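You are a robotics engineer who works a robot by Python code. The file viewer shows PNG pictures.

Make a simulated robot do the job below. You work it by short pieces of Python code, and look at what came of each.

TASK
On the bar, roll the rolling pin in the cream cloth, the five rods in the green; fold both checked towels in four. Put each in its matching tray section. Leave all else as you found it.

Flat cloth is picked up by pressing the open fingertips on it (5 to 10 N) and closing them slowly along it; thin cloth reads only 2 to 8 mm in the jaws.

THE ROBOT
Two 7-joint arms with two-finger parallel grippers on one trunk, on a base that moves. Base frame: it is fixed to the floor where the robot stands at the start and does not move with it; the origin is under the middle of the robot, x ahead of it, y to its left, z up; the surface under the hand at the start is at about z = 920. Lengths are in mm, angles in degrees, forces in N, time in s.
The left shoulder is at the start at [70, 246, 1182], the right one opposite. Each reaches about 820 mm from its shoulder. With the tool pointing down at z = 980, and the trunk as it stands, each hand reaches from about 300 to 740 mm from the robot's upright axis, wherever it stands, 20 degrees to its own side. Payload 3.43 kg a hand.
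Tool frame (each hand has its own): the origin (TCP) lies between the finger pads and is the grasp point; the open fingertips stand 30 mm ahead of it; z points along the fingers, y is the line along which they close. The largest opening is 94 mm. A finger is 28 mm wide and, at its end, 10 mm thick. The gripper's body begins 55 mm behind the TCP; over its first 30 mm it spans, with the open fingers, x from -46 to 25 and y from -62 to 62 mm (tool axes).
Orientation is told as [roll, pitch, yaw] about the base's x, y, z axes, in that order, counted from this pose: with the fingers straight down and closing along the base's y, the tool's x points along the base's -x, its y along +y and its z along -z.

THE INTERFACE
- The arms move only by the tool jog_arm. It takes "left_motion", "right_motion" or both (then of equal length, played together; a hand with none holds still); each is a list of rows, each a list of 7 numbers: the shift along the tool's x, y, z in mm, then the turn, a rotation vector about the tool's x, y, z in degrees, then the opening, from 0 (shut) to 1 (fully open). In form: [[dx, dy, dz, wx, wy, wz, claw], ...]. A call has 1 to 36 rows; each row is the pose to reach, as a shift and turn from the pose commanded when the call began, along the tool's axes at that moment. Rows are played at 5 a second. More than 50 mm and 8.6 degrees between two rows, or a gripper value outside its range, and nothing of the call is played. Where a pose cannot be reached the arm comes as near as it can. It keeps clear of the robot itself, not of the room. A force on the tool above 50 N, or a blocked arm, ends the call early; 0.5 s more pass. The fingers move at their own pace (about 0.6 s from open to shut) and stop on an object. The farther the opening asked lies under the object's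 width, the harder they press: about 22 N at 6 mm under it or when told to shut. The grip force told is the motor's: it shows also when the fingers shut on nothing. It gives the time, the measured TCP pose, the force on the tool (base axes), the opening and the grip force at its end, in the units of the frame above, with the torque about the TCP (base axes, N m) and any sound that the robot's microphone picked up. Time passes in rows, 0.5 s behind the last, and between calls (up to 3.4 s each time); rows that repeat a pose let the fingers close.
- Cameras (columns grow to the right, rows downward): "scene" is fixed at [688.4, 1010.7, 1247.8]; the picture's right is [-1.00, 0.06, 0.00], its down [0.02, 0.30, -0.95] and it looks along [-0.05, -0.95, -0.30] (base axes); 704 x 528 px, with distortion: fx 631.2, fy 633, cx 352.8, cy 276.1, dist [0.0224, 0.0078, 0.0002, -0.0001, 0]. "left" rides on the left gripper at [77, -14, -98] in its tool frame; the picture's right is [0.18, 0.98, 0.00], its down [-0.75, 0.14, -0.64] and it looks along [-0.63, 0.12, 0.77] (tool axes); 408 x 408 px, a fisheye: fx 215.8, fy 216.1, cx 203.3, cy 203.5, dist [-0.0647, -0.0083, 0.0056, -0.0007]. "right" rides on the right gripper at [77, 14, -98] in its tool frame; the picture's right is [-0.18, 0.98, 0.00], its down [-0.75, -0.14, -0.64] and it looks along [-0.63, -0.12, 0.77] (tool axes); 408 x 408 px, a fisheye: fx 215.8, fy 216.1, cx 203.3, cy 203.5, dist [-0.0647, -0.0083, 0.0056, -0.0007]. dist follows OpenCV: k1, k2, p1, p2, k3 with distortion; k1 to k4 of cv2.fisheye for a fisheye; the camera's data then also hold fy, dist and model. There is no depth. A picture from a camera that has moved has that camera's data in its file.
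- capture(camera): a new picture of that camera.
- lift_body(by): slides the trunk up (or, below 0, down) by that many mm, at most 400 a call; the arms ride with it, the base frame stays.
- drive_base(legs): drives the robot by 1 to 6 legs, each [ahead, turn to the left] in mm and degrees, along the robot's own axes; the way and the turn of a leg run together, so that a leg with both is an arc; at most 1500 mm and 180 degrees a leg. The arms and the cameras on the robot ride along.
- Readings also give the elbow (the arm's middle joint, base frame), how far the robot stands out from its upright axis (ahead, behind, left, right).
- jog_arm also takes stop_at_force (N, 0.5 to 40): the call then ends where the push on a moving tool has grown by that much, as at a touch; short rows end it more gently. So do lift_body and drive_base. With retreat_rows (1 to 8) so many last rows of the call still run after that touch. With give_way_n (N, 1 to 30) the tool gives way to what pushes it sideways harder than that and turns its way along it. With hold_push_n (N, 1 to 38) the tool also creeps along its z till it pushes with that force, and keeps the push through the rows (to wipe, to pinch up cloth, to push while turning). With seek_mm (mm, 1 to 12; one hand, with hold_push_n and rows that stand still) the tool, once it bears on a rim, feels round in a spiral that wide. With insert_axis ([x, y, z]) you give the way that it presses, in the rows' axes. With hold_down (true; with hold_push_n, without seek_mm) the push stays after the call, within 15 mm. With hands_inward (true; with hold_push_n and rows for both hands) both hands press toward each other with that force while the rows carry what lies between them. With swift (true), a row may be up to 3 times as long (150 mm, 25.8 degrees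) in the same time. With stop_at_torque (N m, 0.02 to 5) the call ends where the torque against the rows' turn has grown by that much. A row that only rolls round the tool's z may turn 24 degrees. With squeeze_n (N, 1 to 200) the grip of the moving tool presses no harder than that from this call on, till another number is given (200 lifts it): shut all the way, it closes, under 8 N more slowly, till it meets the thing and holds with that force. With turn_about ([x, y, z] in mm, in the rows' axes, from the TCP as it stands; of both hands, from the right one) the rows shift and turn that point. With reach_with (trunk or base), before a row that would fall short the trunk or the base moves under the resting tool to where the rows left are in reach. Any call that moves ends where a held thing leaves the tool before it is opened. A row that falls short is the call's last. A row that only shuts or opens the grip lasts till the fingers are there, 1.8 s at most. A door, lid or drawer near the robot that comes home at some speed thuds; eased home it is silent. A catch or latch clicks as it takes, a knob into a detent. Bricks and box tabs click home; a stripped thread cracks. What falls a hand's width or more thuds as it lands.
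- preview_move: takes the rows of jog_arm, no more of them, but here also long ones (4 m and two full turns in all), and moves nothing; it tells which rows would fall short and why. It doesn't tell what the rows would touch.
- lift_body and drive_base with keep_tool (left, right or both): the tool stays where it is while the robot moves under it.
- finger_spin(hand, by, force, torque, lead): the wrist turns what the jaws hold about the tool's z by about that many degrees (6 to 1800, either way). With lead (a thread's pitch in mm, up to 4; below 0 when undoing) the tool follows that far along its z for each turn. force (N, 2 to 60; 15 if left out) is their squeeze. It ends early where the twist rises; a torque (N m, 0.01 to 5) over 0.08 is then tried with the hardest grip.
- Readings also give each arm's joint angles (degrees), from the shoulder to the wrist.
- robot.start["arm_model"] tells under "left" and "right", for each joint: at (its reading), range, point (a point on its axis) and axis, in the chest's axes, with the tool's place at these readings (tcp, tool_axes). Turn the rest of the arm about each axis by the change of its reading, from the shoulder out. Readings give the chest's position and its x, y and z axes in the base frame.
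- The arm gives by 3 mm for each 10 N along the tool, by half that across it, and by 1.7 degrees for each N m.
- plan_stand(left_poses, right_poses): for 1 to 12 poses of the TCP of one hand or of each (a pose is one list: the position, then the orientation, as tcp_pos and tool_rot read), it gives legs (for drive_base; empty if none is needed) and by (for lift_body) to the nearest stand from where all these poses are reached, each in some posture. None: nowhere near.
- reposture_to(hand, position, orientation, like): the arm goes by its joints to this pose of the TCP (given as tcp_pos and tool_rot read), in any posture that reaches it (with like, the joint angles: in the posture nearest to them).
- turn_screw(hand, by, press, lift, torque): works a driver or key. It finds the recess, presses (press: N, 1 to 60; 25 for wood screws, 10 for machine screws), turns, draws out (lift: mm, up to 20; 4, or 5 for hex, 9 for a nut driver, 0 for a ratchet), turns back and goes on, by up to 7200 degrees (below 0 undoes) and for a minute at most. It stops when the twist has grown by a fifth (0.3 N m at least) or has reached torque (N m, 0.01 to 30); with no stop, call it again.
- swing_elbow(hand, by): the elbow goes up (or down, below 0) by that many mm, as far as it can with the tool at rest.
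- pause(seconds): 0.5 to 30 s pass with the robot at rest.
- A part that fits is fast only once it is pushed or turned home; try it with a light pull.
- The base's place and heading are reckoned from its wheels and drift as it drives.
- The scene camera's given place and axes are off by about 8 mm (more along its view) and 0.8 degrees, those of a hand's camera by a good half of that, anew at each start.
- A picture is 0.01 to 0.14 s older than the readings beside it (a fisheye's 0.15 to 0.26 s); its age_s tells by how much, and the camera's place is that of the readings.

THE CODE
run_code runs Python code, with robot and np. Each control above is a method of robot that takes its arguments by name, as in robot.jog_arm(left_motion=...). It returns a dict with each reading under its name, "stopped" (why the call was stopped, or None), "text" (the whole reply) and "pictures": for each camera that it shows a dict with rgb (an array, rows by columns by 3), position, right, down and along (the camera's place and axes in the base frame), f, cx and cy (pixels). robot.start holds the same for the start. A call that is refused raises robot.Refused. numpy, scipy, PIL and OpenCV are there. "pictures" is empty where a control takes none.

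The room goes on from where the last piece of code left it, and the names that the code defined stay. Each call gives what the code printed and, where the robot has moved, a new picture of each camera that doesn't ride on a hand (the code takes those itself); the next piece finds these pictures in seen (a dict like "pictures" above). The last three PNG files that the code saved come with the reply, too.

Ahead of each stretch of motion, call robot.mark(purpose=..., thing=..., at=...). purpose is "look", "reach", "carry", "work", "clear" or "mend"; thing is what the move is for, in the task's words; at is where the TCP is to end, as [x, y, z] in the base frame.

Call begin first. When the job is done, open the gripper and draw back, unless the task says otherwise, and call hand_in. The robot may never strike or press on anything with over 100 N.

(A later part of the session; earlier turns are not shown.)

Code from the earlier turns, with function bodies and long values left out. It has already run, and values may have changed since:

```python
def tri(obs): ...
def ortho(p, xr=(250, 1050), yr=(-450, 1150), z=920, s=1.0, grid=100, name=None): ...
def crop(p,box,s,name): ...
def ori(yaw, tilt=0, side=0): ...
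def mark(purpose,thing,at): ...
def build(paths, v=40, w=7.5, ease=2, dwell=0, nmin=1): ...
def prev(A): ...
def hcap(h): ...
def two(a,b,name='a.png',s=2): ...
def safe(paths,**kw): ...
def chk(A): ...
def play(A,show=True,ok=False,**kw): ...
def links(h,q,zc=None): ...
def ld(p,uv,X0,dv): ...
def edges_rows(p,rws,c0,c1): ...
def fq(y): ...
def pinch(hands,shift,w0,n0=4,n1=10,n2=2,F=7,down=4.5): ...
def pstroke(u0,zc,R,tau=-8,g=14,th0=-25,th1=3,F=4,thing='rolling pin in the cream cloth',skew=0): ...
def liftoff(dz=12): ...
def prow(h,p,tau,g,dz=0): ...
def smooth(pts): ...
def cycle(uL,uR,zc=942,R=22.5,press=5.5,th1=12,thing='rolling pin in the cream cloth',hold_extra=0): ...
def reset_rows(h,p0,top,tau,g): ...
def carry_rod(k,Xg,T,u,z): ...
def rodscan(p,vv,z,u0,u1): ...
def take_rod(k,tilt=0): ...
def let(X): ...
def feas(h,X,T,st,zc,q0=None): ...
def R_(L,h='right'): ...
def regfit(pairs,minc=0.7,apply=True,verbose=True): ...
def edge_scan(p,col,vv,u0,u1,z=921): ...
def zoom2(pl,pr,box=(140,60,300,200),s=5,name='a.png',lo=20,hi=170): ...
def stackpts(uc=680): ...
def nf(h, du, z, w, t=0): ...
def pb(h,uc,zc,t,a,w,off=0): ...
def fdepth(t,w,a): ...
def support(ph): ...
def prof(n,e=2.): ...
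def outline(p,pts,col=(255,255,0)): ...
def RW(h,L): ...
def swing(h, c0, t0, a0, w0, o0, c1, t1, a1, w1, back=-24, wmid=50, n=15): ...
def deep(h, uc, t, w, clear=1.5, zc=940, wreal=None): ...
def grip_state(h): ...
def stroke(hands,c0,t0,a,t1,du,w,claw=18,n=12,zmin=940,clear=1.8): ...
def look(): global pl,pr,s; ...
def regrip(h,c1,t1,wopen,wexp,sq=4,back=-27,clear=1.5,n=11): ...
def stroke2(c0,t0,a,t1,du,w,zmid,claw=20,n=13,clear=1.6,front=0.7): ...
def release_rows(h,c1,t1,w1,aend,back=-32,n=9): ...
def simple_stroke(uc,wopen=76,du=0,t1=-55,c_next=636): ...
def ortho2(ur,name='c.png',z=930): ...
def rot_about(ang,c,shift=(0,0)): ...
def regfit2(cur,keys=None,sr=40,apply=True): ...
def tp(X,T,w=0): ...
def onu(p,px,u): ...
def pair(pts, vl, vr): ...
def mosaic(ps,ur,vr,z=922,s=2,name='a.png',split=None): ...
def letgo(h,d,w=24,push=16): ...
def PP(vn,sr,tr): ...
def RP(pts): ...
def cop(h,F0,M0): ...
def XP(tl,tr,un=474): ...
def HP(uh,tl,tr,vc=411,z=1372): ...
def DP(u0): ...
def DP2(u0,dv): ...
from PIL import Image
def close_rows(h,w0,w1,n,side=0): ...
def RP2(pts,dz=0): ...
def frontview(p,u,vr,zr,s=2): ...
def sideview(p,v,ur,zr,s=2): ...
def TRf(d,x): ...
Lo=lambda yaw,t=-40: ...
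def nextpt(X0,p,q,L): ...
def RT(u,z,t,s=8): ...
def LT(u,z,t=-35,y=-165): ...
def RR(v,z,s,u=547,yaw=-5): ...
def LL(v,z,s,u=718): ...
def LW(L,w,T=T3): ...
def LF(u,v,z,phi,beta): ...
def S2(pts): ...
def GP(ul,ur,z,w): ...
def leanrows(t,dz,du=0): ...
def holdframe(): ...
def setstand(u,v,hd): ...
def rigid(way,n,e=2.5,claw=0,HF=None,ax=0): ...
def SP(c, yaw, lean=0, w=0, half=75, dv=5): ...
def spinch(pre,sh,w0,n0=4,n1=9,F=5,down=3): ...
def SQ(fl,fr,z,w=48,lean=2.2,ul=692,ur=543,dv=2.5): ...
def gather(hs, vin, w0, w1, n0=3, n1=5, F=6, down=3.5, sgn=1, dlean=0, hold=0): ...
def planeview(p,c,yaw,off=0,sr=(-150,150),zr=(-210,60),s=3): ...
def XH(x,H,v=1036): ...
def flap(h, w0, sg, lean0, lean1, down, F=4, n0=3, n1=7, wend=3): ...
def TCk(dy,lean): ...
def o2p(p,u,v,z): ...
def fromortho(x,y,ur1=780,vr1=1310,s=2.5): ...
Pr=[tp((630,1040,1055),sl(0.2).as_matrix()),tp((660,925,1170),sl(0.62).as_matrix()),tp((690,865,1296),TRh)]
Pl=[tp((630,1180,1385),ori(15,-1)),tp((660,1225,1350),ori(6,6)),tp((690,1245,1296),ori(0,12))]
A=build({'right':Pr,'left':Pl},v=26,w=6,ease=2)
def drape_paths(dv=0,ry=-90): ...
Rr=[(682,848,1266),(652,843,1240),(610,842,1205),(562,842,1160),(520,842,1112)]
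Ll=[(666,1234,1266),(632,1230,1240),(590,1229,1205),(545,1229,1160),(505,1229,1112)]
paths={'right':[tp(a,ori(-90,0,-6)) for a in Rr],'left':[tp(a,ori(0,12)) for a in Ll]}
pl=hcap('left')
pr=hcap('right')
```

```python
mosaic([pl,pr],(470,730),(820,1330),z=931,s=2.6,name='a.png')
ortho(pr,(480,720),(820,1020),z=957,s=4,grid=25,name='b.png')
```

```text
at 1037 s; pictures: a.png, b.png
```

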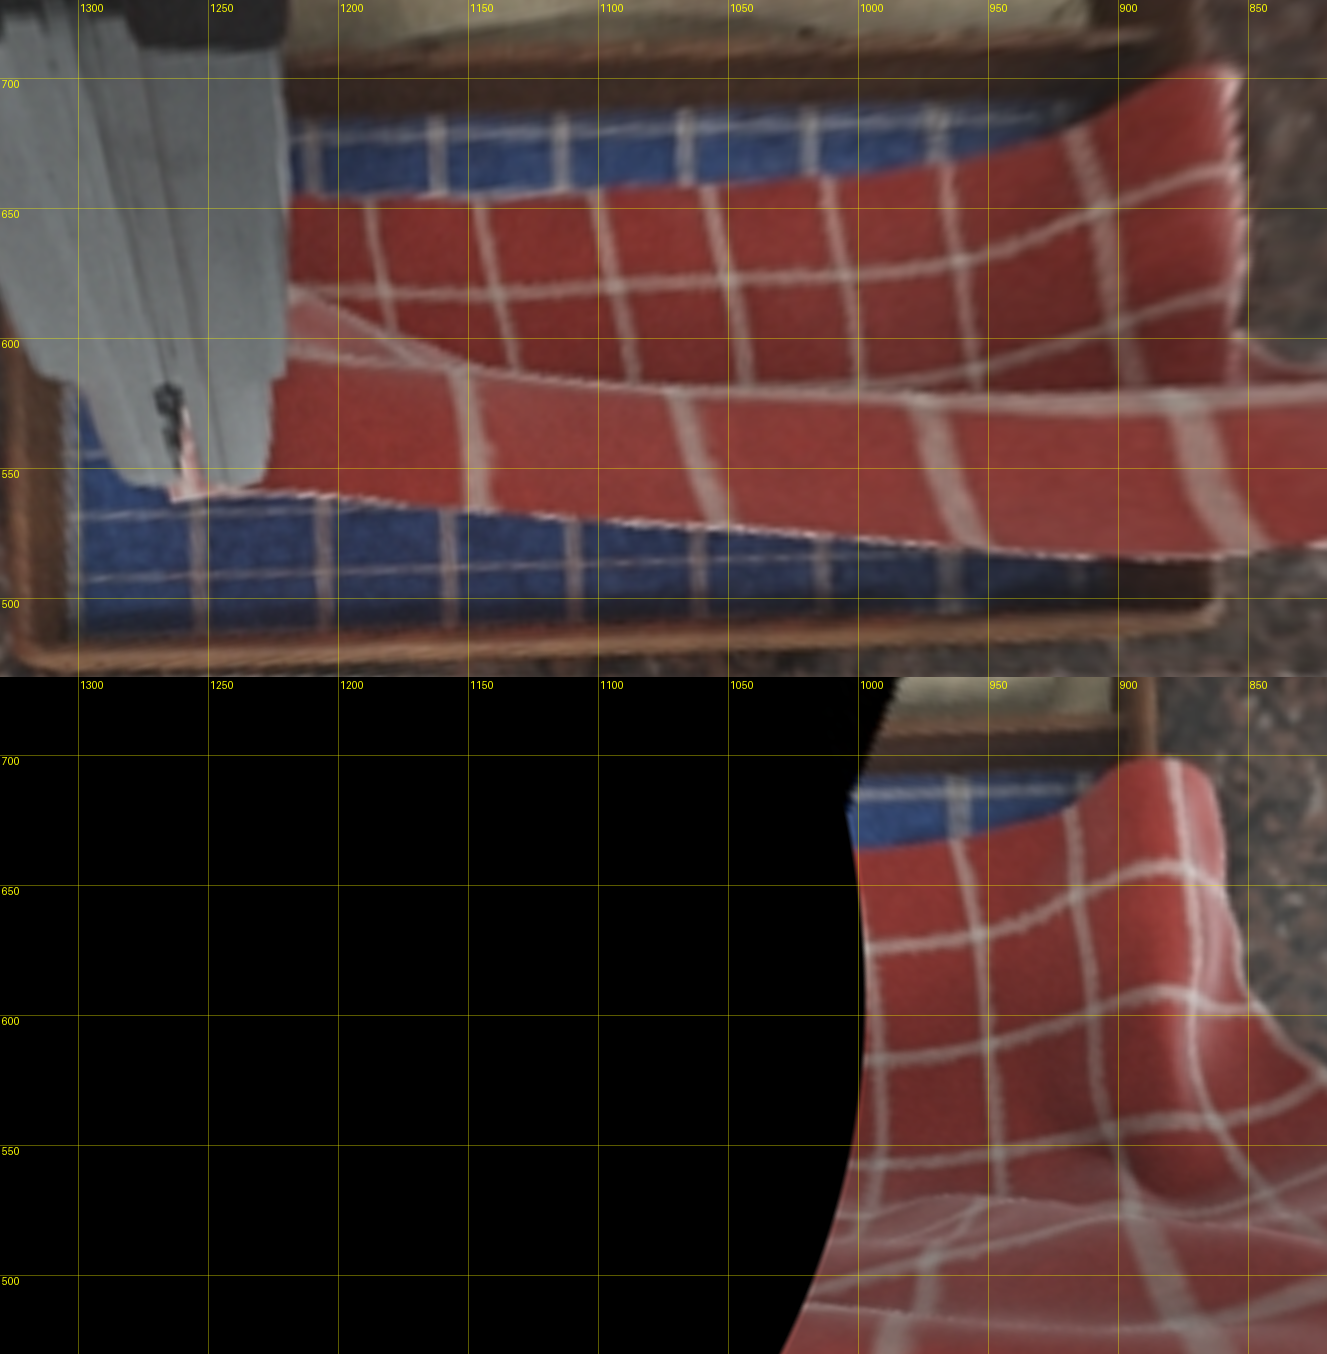

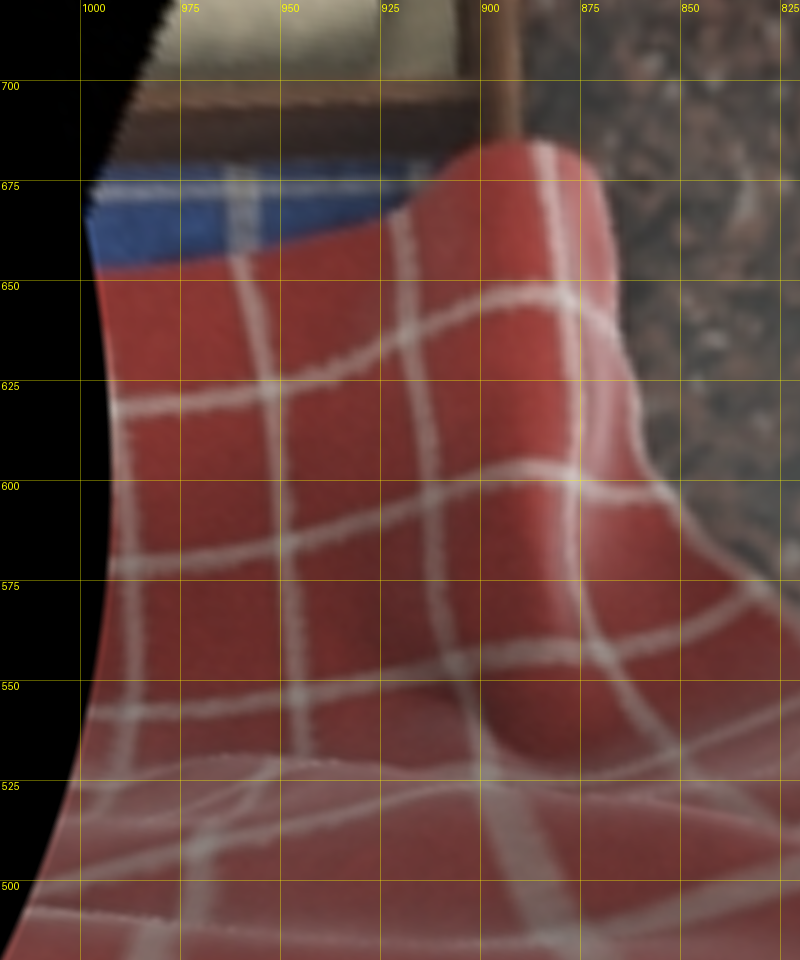

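```python
Rr=[(570,856,1170),(630,872,1232),(672,880,1262),(655,880,1238),(618,879,1203),(575,878,1160),(535,877,1112)]
Ll=[(558,1246,1170),(618,1262,1232),(660,1268,1262),(643,1268,1238),(606,1268,1203),(563,1268,1160),(523,1268,1112)]
paths={'right':[tp(a,ori(-90,0,-6)) for a in Rr],'left':[tp(a,ori(0,12)) for a in Ll]}
A1=build({h:p[:3] for h,p in paths.items()},v=22,ease=2,dwell=1)
mark('mend','red checked towel',paths['right'][-1][0])
if chk(A1):
    r=play(A1,show=False)
    pl=hcap('left'); pr=hcap('right'); two(pl,pr,'b.png')
    r=safe({h:p[3:] for h,p in paths.items()},v=16,ease=2)
pl=hcap('left'); pr=hcap('right'); two(pl,pr,'a.png')
mosaic([pl,pr],(470,730),(820,1330),z=931,s=2.6,name='c.png')
```

```text
['stops so far: 4, the hardest at 62 N']
t 1044.1 stopped: None stand [192.6 866.9   8.1] chest z 1231.5
  left [ 529.1 1267.6 1141.6] z [-0.21  0.   -0.98] y [-0.  1.  0.] w 2.4 gf 17.6 F [1.1, -1.6, 0.7] q [ 154   69   34  115  -22 -123   70]
  right [ 536.   880.5 1140.8] z [ 0.   -0.11 -0.99] y [1. 0. 0.] w 6.0 gf 21.5 F [-0.1, 0.1, 0.1] q [166   1  44 118   2 -68 170]
   ['stops so far: 4, the hardest at 62 N']
at 1044 s; pictures: scene, b.png, a.png, c.png
```

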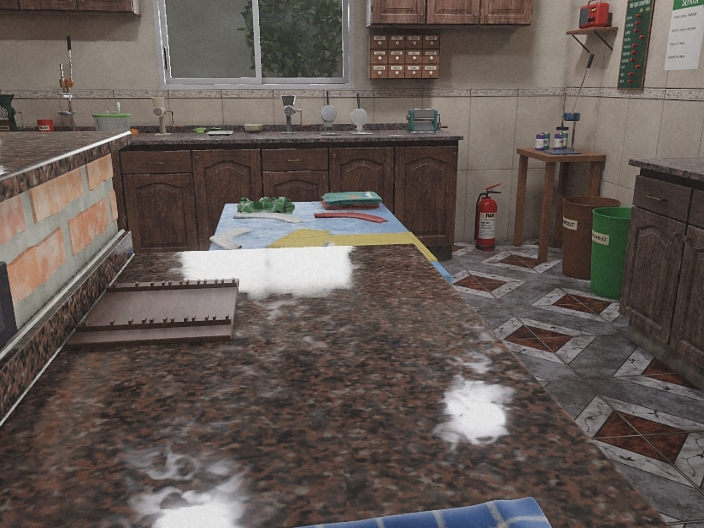

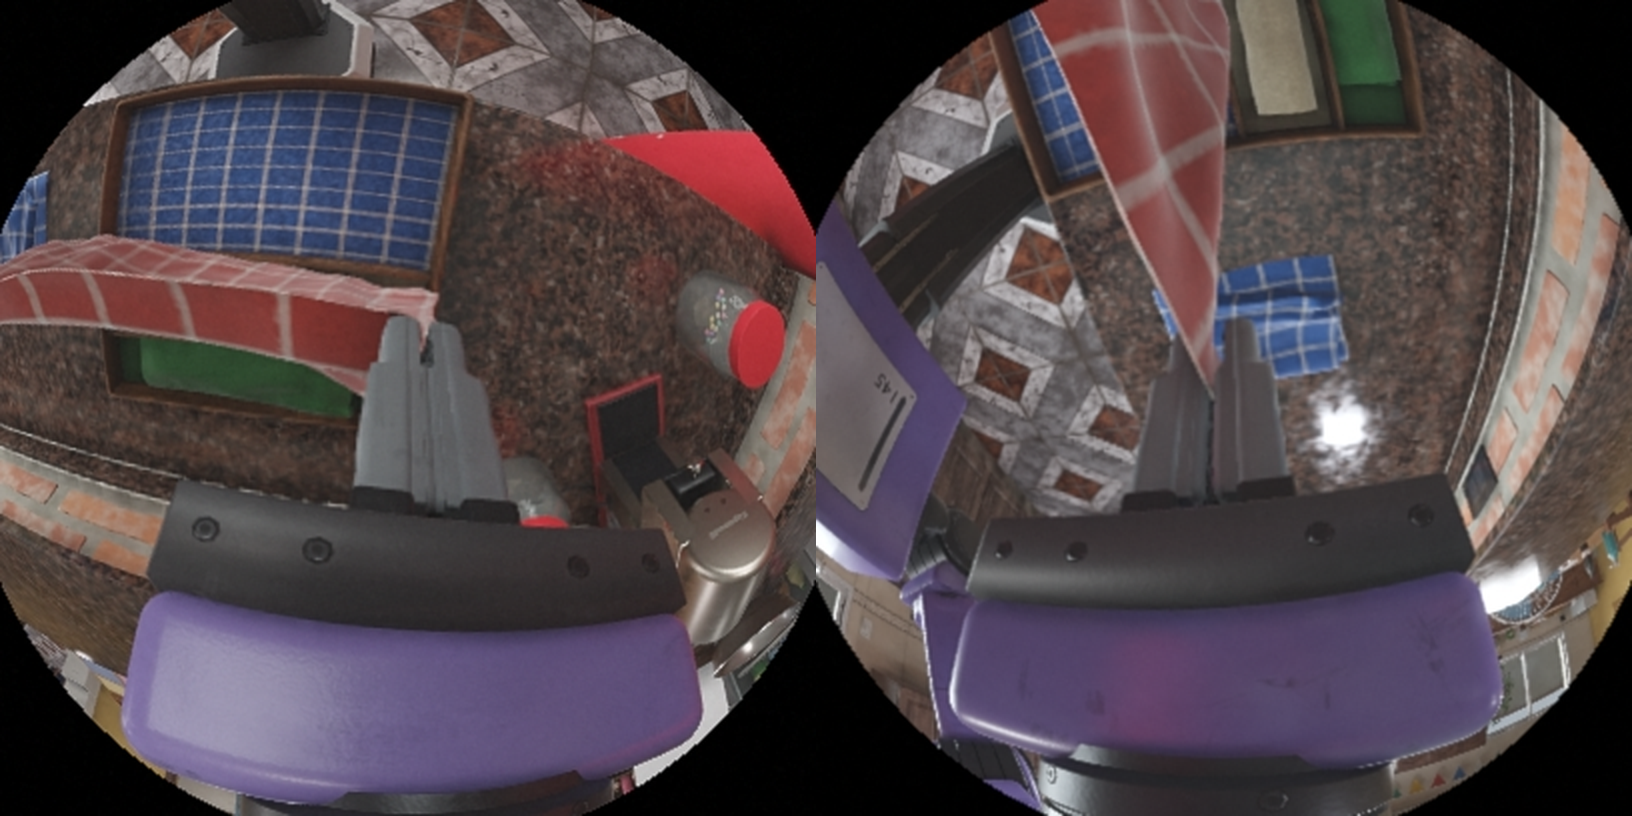

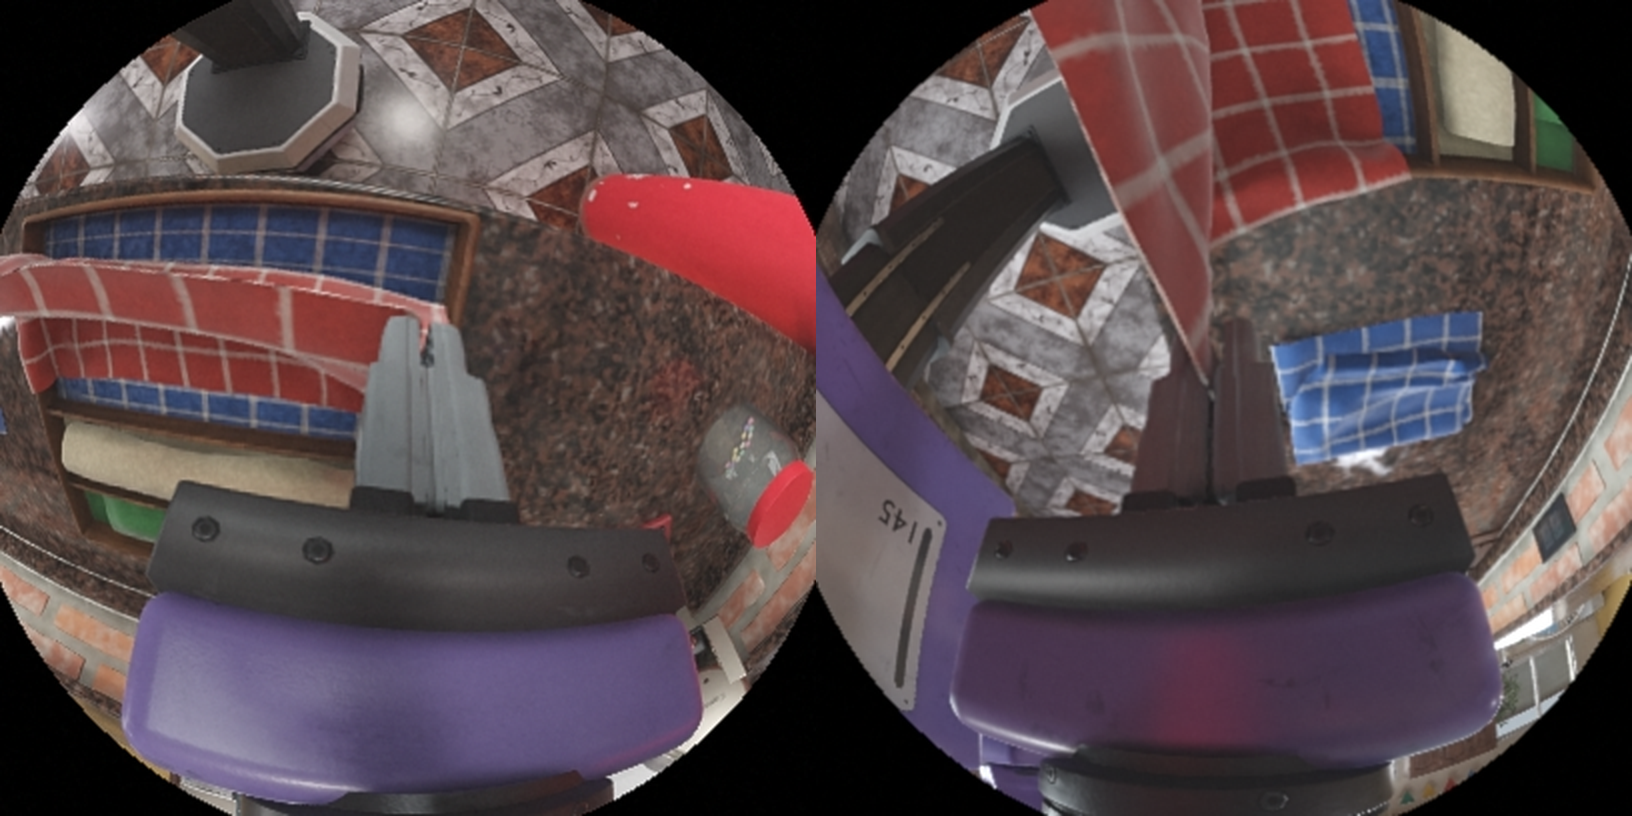

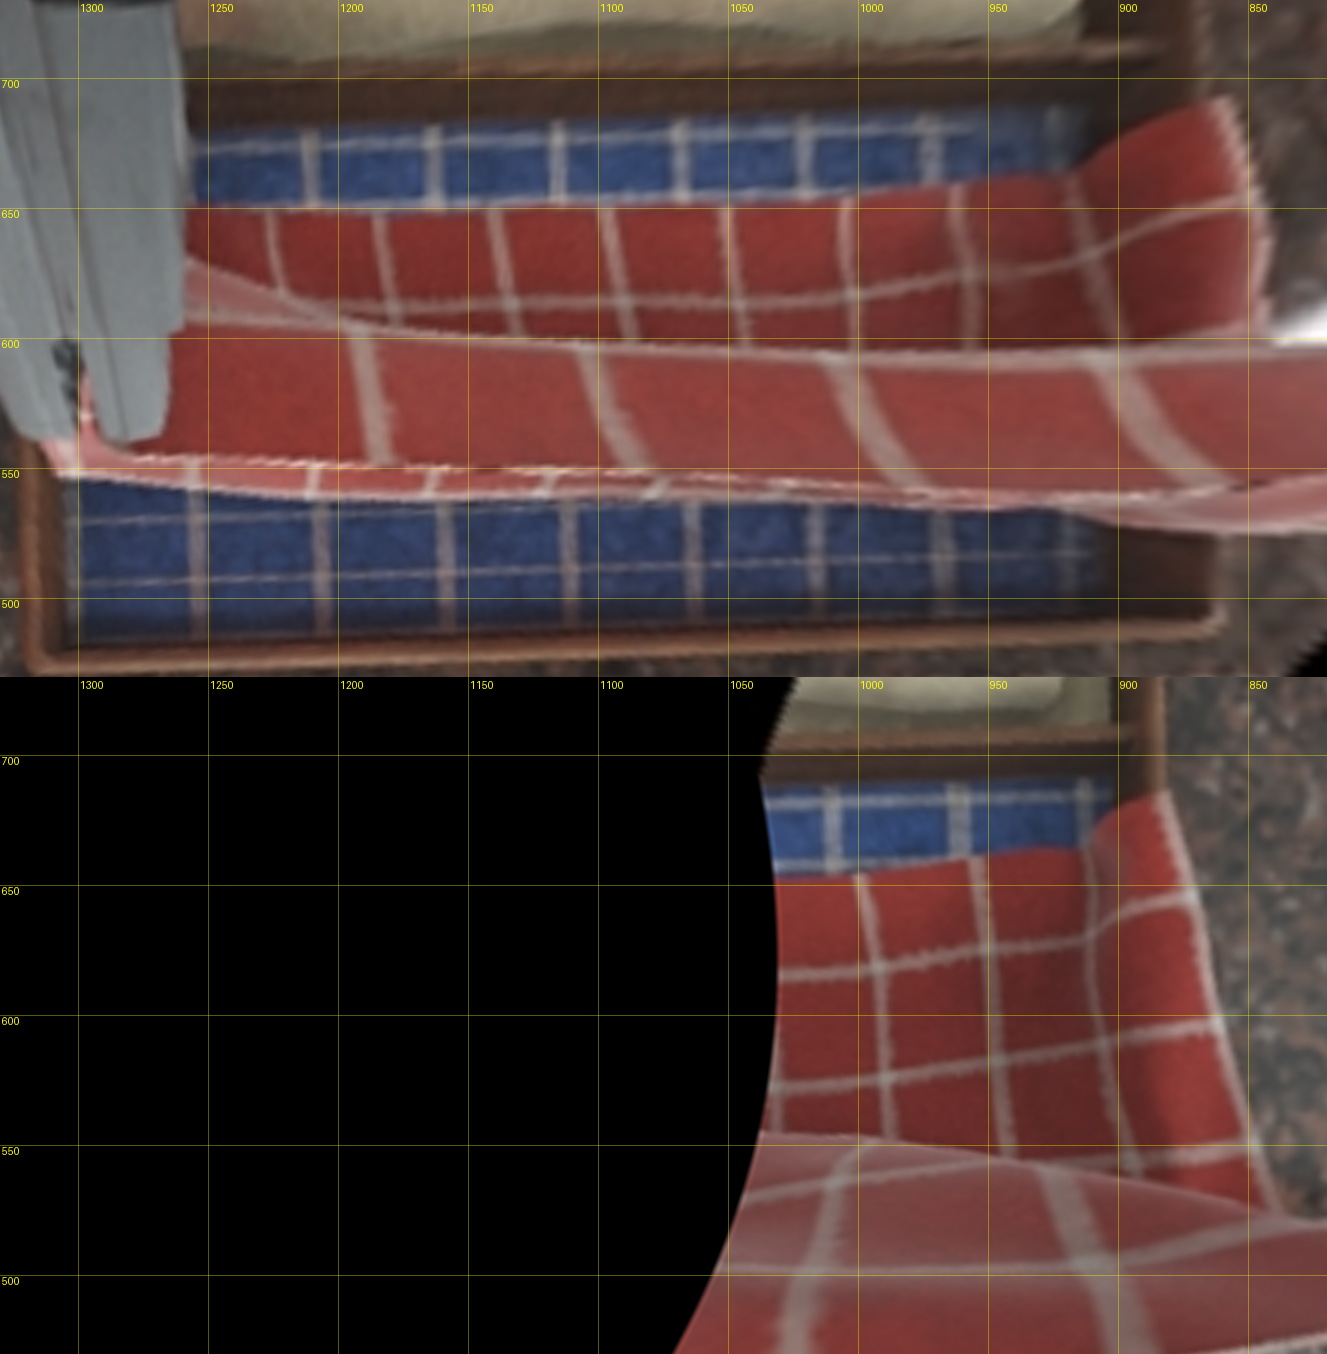

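```python
Rr=[(580,868,1168),(640,858,1230),(680,855,1260),(678,855,1244),(660,855,1226),(630,855,1198),(585,855,1156),(540,856,1110)]
Ll=[(570,1260,1168),(630,1250,1230),(668,1247,1260),(666,1247,1244),(648,1247,1226),(618,1247,1198),(574,1247,1156),(530,1248,1110)]
paths={'right':[tp(a,ori(-90,0,-6)) for a in Rr],'left':[tp(a,ori(0,12)) for a in Ll]}
A1=build({h:p[:3] for h,p in paths.items()},v=22,ease=2,dwell=1)
mark('mend','red checked towel',paths['right'][-1][0])
if chk(A1):
    r=play(A1,show=False)
    r=safe({h:p[3:] for h,p in paths.items()},v=15,ease=2)
pl=hcap('left'); pr=hcap('right'); two(pl,pr,'a.png')
mosaic([pl,pr],(470,730),(820,1330),z=931,s=2.6,name='c.png')
```

```text
['stops so far: 4, the hardest at 62 N']
t 1050.9 stopped: None stand [192.6 866.9   8.1] chest z 1232.3
  left [ 536.4 1248.5 1139.5] z [-0.21 -0.   -0.98] y [ 0.  1. -0.] w 2.4 gf 17.9 F [1.2, -0.2, 1.4] q [ 152   66   36  116  -23 -118   69]
  right [ 539.4  859.7 1139.7] z [ 0.  -0.1 -1. ] y [1. 0. 0.] w 6.0 gf 21.8 F [-0.2, 0.3, 0.0] q [167   5  42 121  -1 -67 168]
   ['stops so far: 4, the hardest at 62 N']
at 1051 s; pictures: scene, a.png, c.png
```

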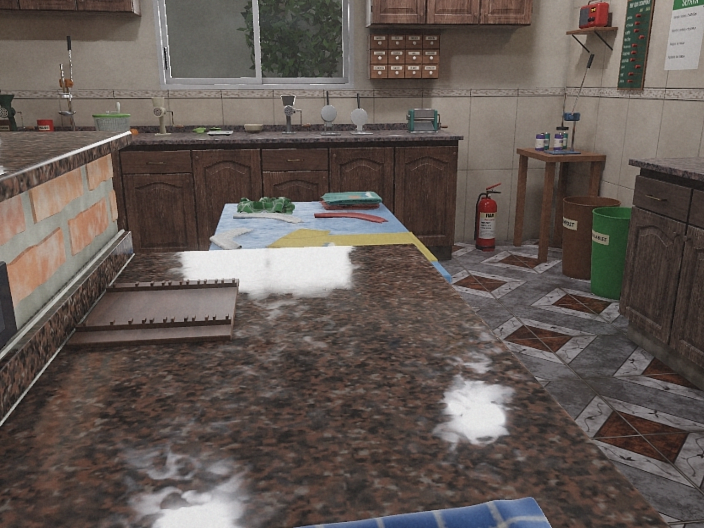

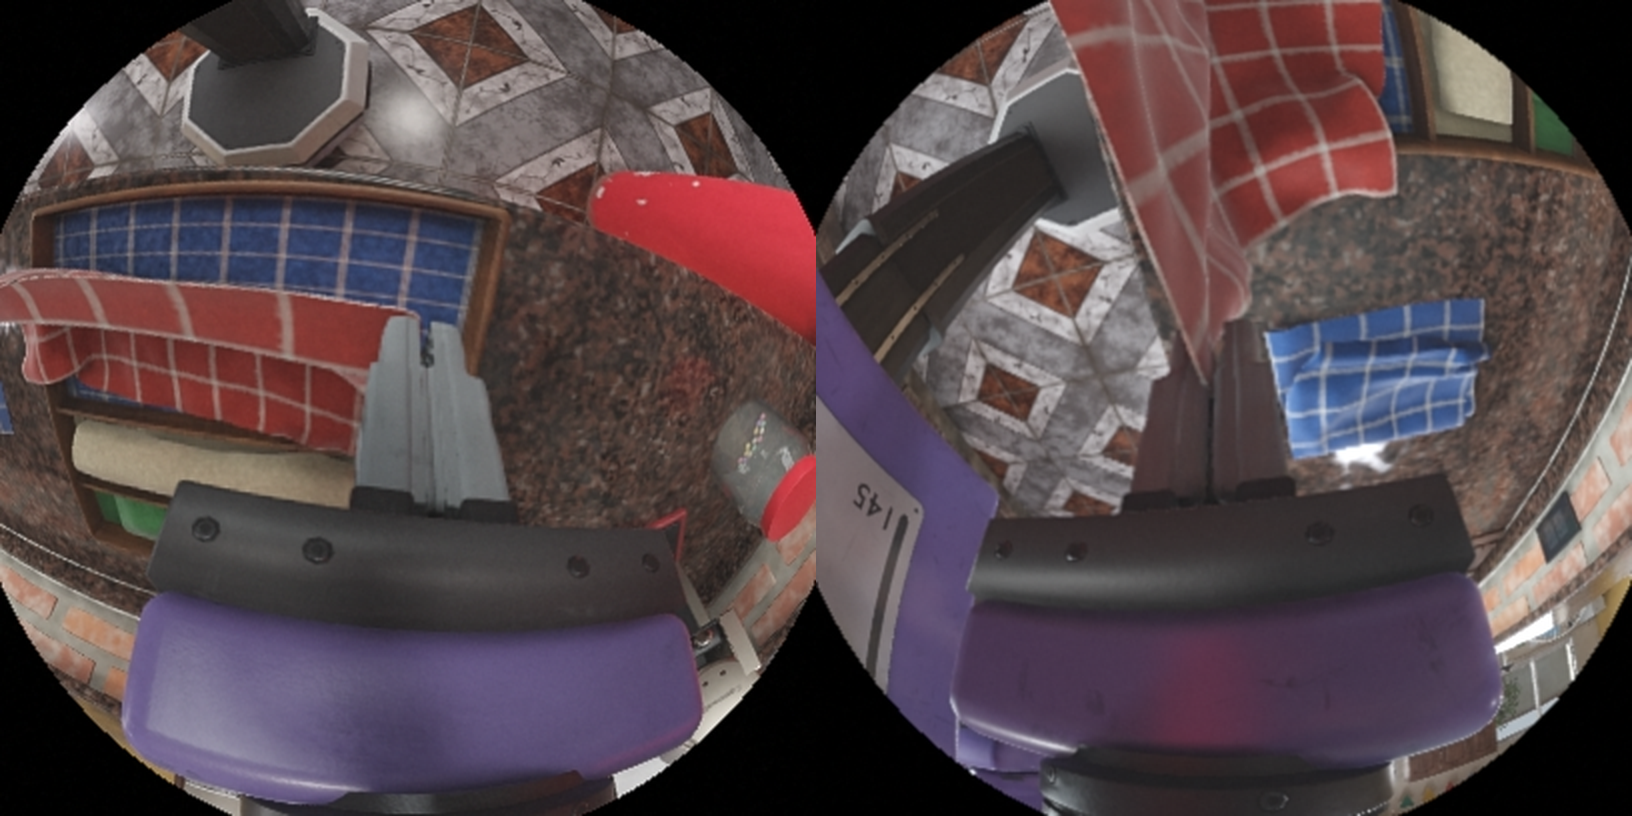

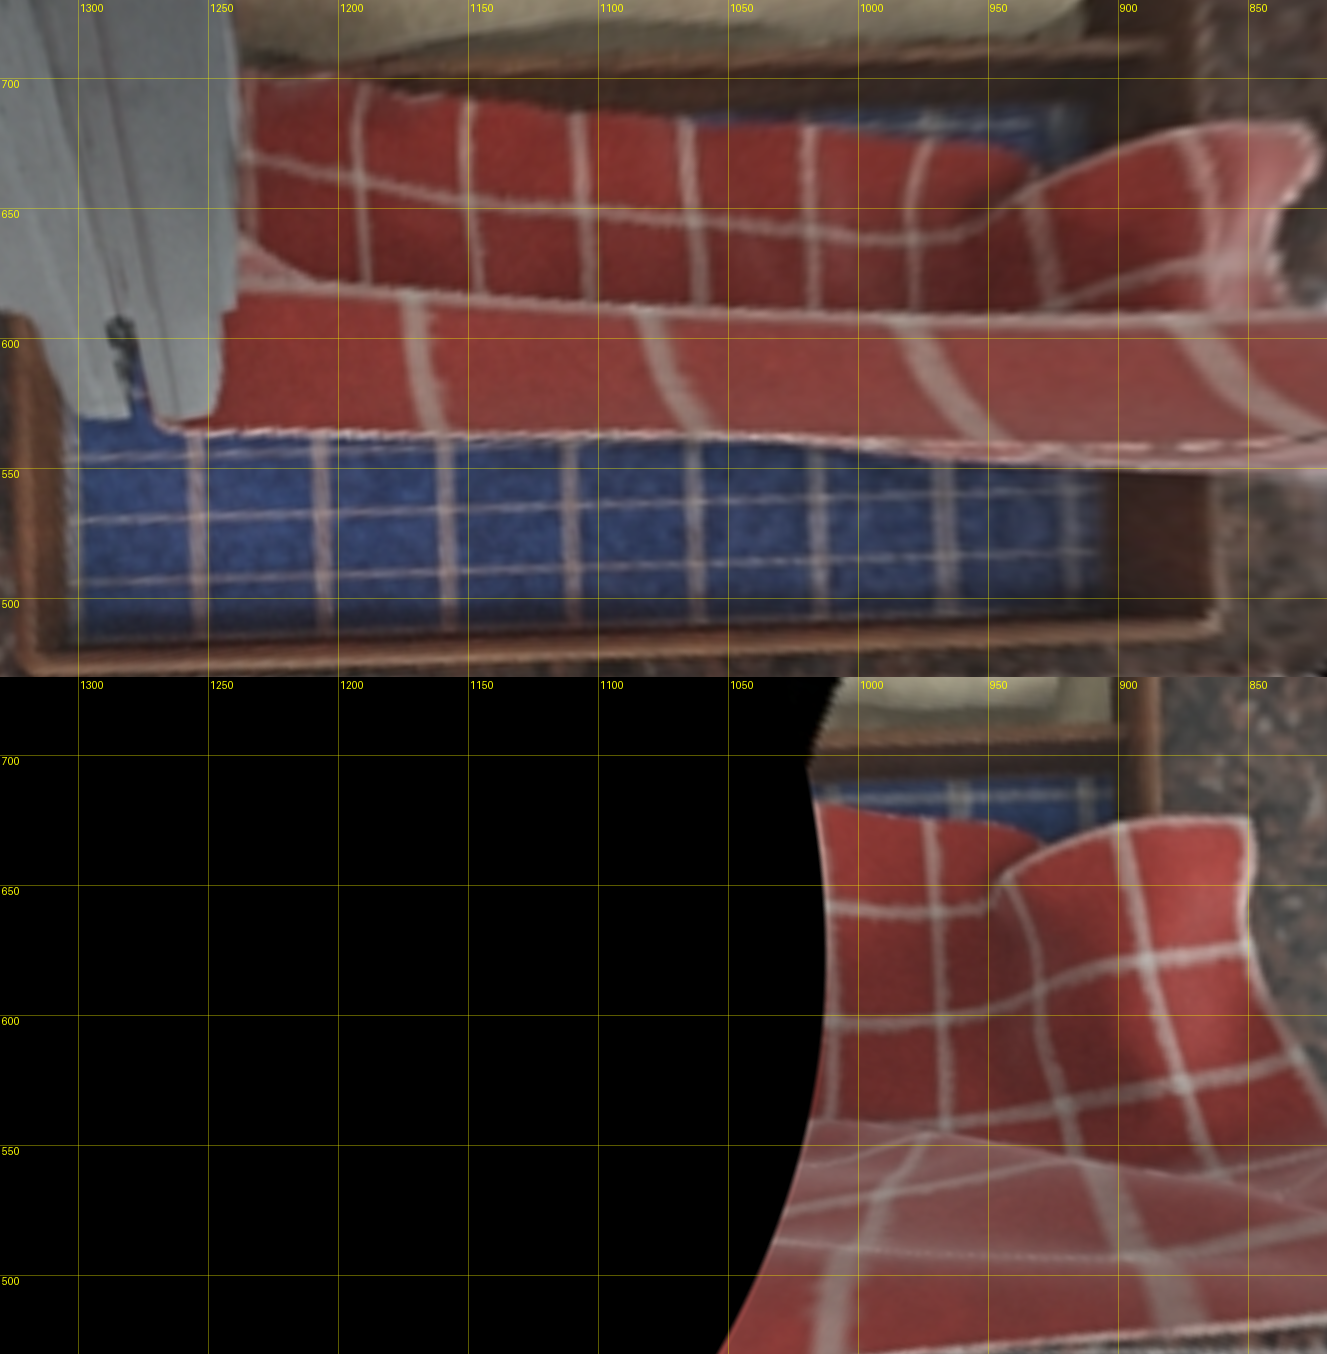

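```python
fo=lambda x,y: fromortho(x,y,730,1330,2.6)
for nm,a,b in [('L4',(1312,135),(1250,820-677)),('s1',(1187,133),(1120,826-677)),('s2',(1030,192),(1005,876-677)),('x1',(1205,268),(1147,958-677)),('h1',(1275,262),(1247,947-677)),('s3',(930,143),(930,822-677))]:
    print(nm,tri([o2p(pl,*fo(*a),931),o2p(pr,*fo(*b),931)]))
Rr=[((522,858,1082),5),((540,862,1058),15),((590,868,1030),35),((632,874,1002),52)]
Ll=[((512,1250,1075),14),((530,1252,1045),20),((590,1254,1005),34),((652,1256,958),47)]
paths={'right':[tp(a,ori(-90,t,-6*(1-t/52))) for a,t in Rr],'left':[tp(a,ori(0,t)) for a,t in Ll]}
print(prev(build(paths,v=15,w=5)))
```

```text
L4 (array([663.42, 857.76, 956.63]), [array([0.1, 0.5]), array([-0.8,  0.1])])
s1 (array([661.89, 903.9 , 958.19]), [array([0., 0.]), array([-0., -0.])])
s2 (array([650.09, 943.79, 941.65]), [array([ 0. , -0.1]), array([ 0.1, -0. ])])
x1 (array([616.23, 893.7 , 954.78]), [array([0. , 0.2]), array([-0.2,  0. ])])
h1 (array([623.38, 854.49, 943.13]), [array([-0. , -0.1]), array([ 0.1, -0. ])])
s3 (array([674.58, 972.43, 931.06]), [array([ 0. , -0.2]), array([ 0.2, -0.1])])
every row is in reach
at 1051 s; pictures: scene
```

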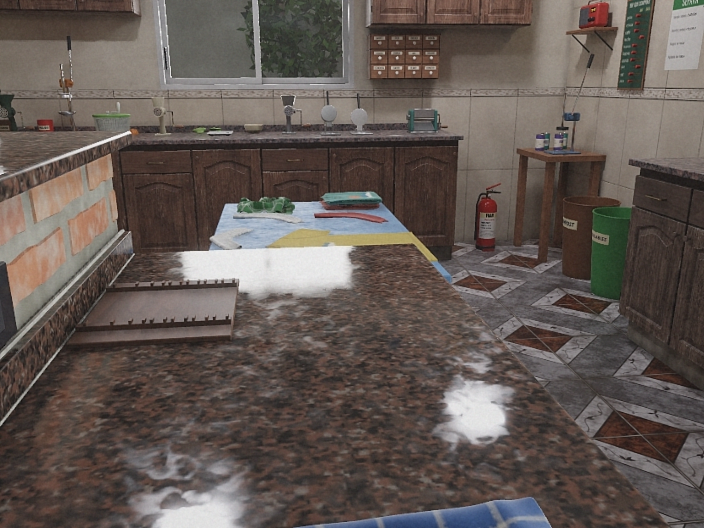

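```python
Rr=[((518,858,1082),5),((532,861,1054),15),((585,866,1020),35),((638,871,978),52)]
Ll=[((514,1250,1075),14),((532,1252,1044),20),((592,1254,1003),34),((655,1256,957),47)]
paths={'right':[tp(a,ori(-90,t,-6*(1-t/52))) for a,t in Rr],'left':[tp(a,ori(0,t)) for a,t in Ll]}
mark('work','red checked towel',paths['right'][-1][0])
r=safe(paths,v=14,w=5,ease=2)
pl=hcap('left'); pr=hcap('right'); two(pl,pr,'a.png')
mosaic([pl,pr],(470,730),(820,1330),z=935,s=2.6,name='c.png')
```

```text
t 1056.1 stopped: None stand [192.6 866.9   8.1] chest z 1231.7
  left [ 677.1 1256.3  977. ] z [-0.73 -0.   -0.68] y [-0.01  1.    0.  ] w 2.4 gf 17.9 F [3.2, -2.7, 2.5] q [  91   13   34   28   23 -152   60]
  right [661.9 869.5 995.7] z [-0.79 -0.   -0.61] y [ 0.61 -0.   -0.79] w 6.0 gf 22.0 F [-1.4, 3.3, 1.4] q [ 104   -2   30   55   39 -125  166]
   ['stops so far: 4, the hardest at 62 N']
at 1056 s; pictures: scene, a.png, c.png
```

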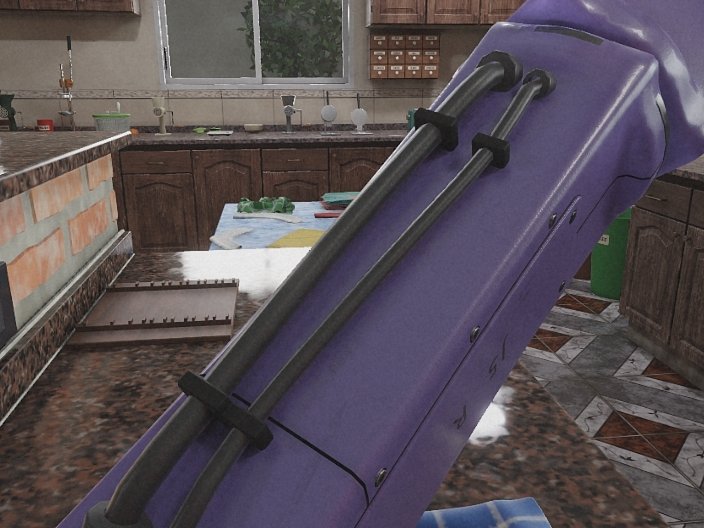

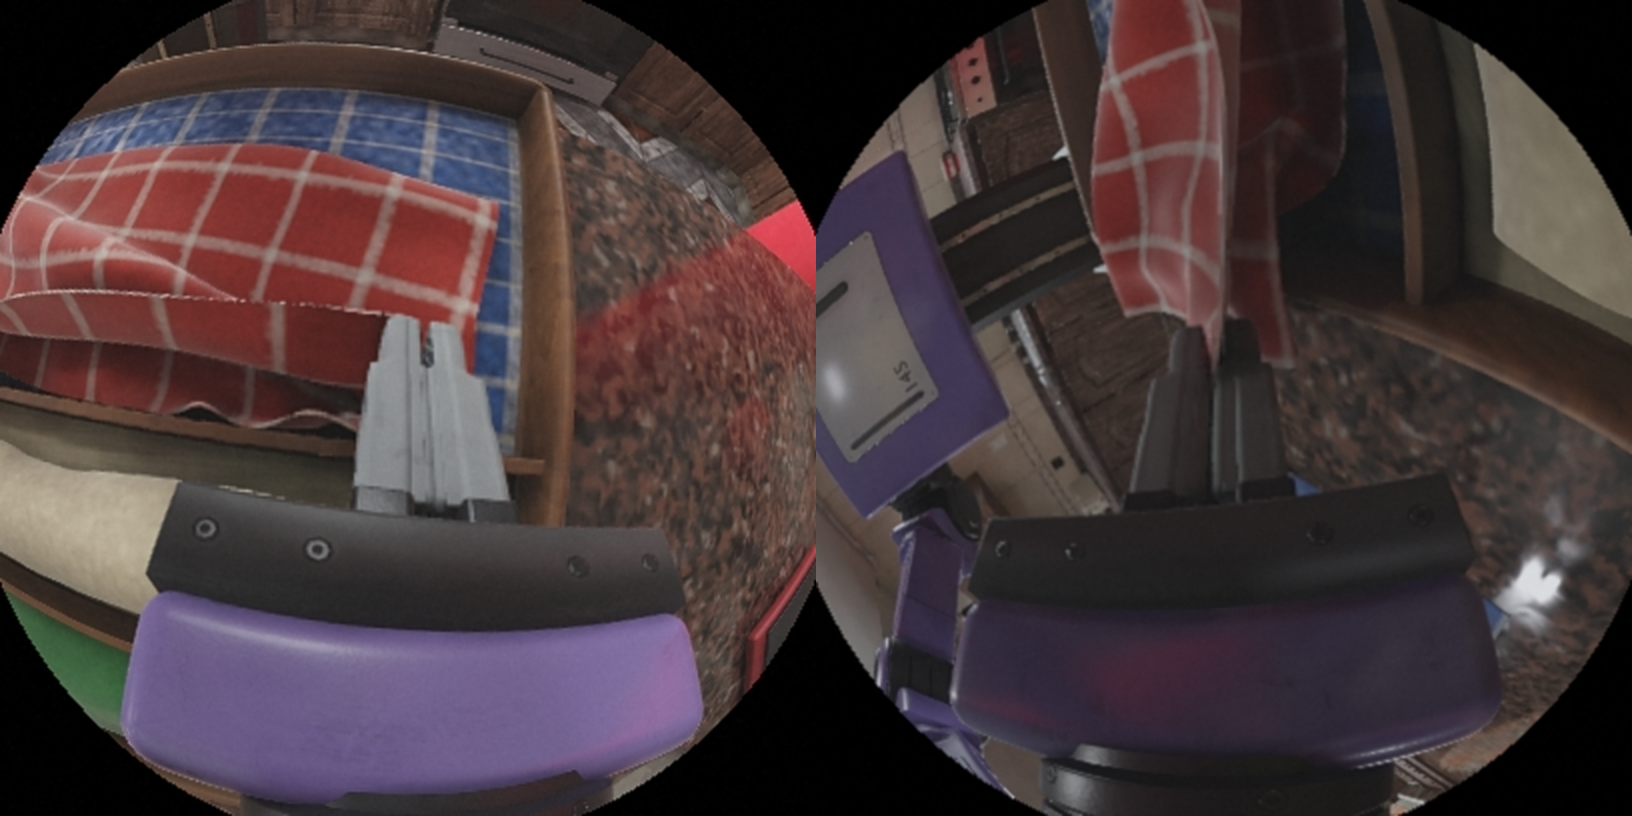

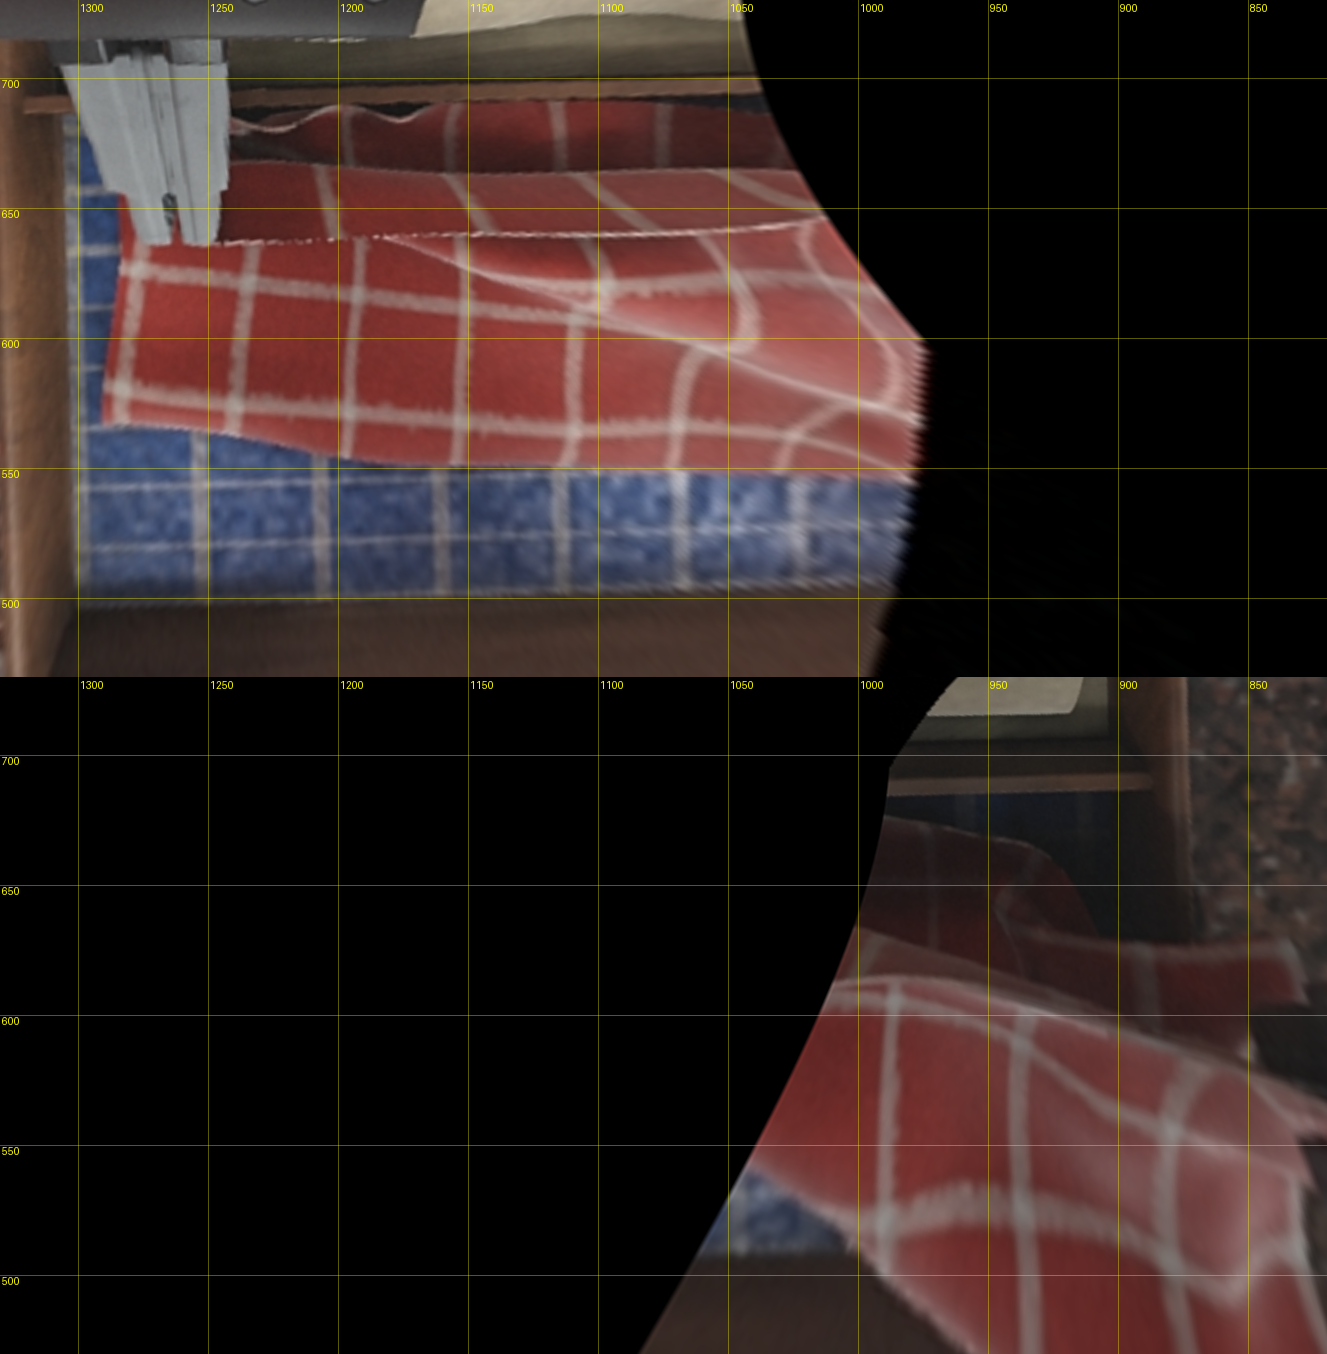

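```python
crop(pl,(0,50,280,240),5,'a.png')
im=crop(pr,(120,0,290,200),7,'b.png')
from PIL import ImageEnhance
a=np.array(Image.open('b.png').convert('RGB')).astype(float)/255
Image.fromarray((255*a**0.55).astype(np.uint8)).save('b.png')
```

```text
at 1056 s; pictures: a.png, b.png
```

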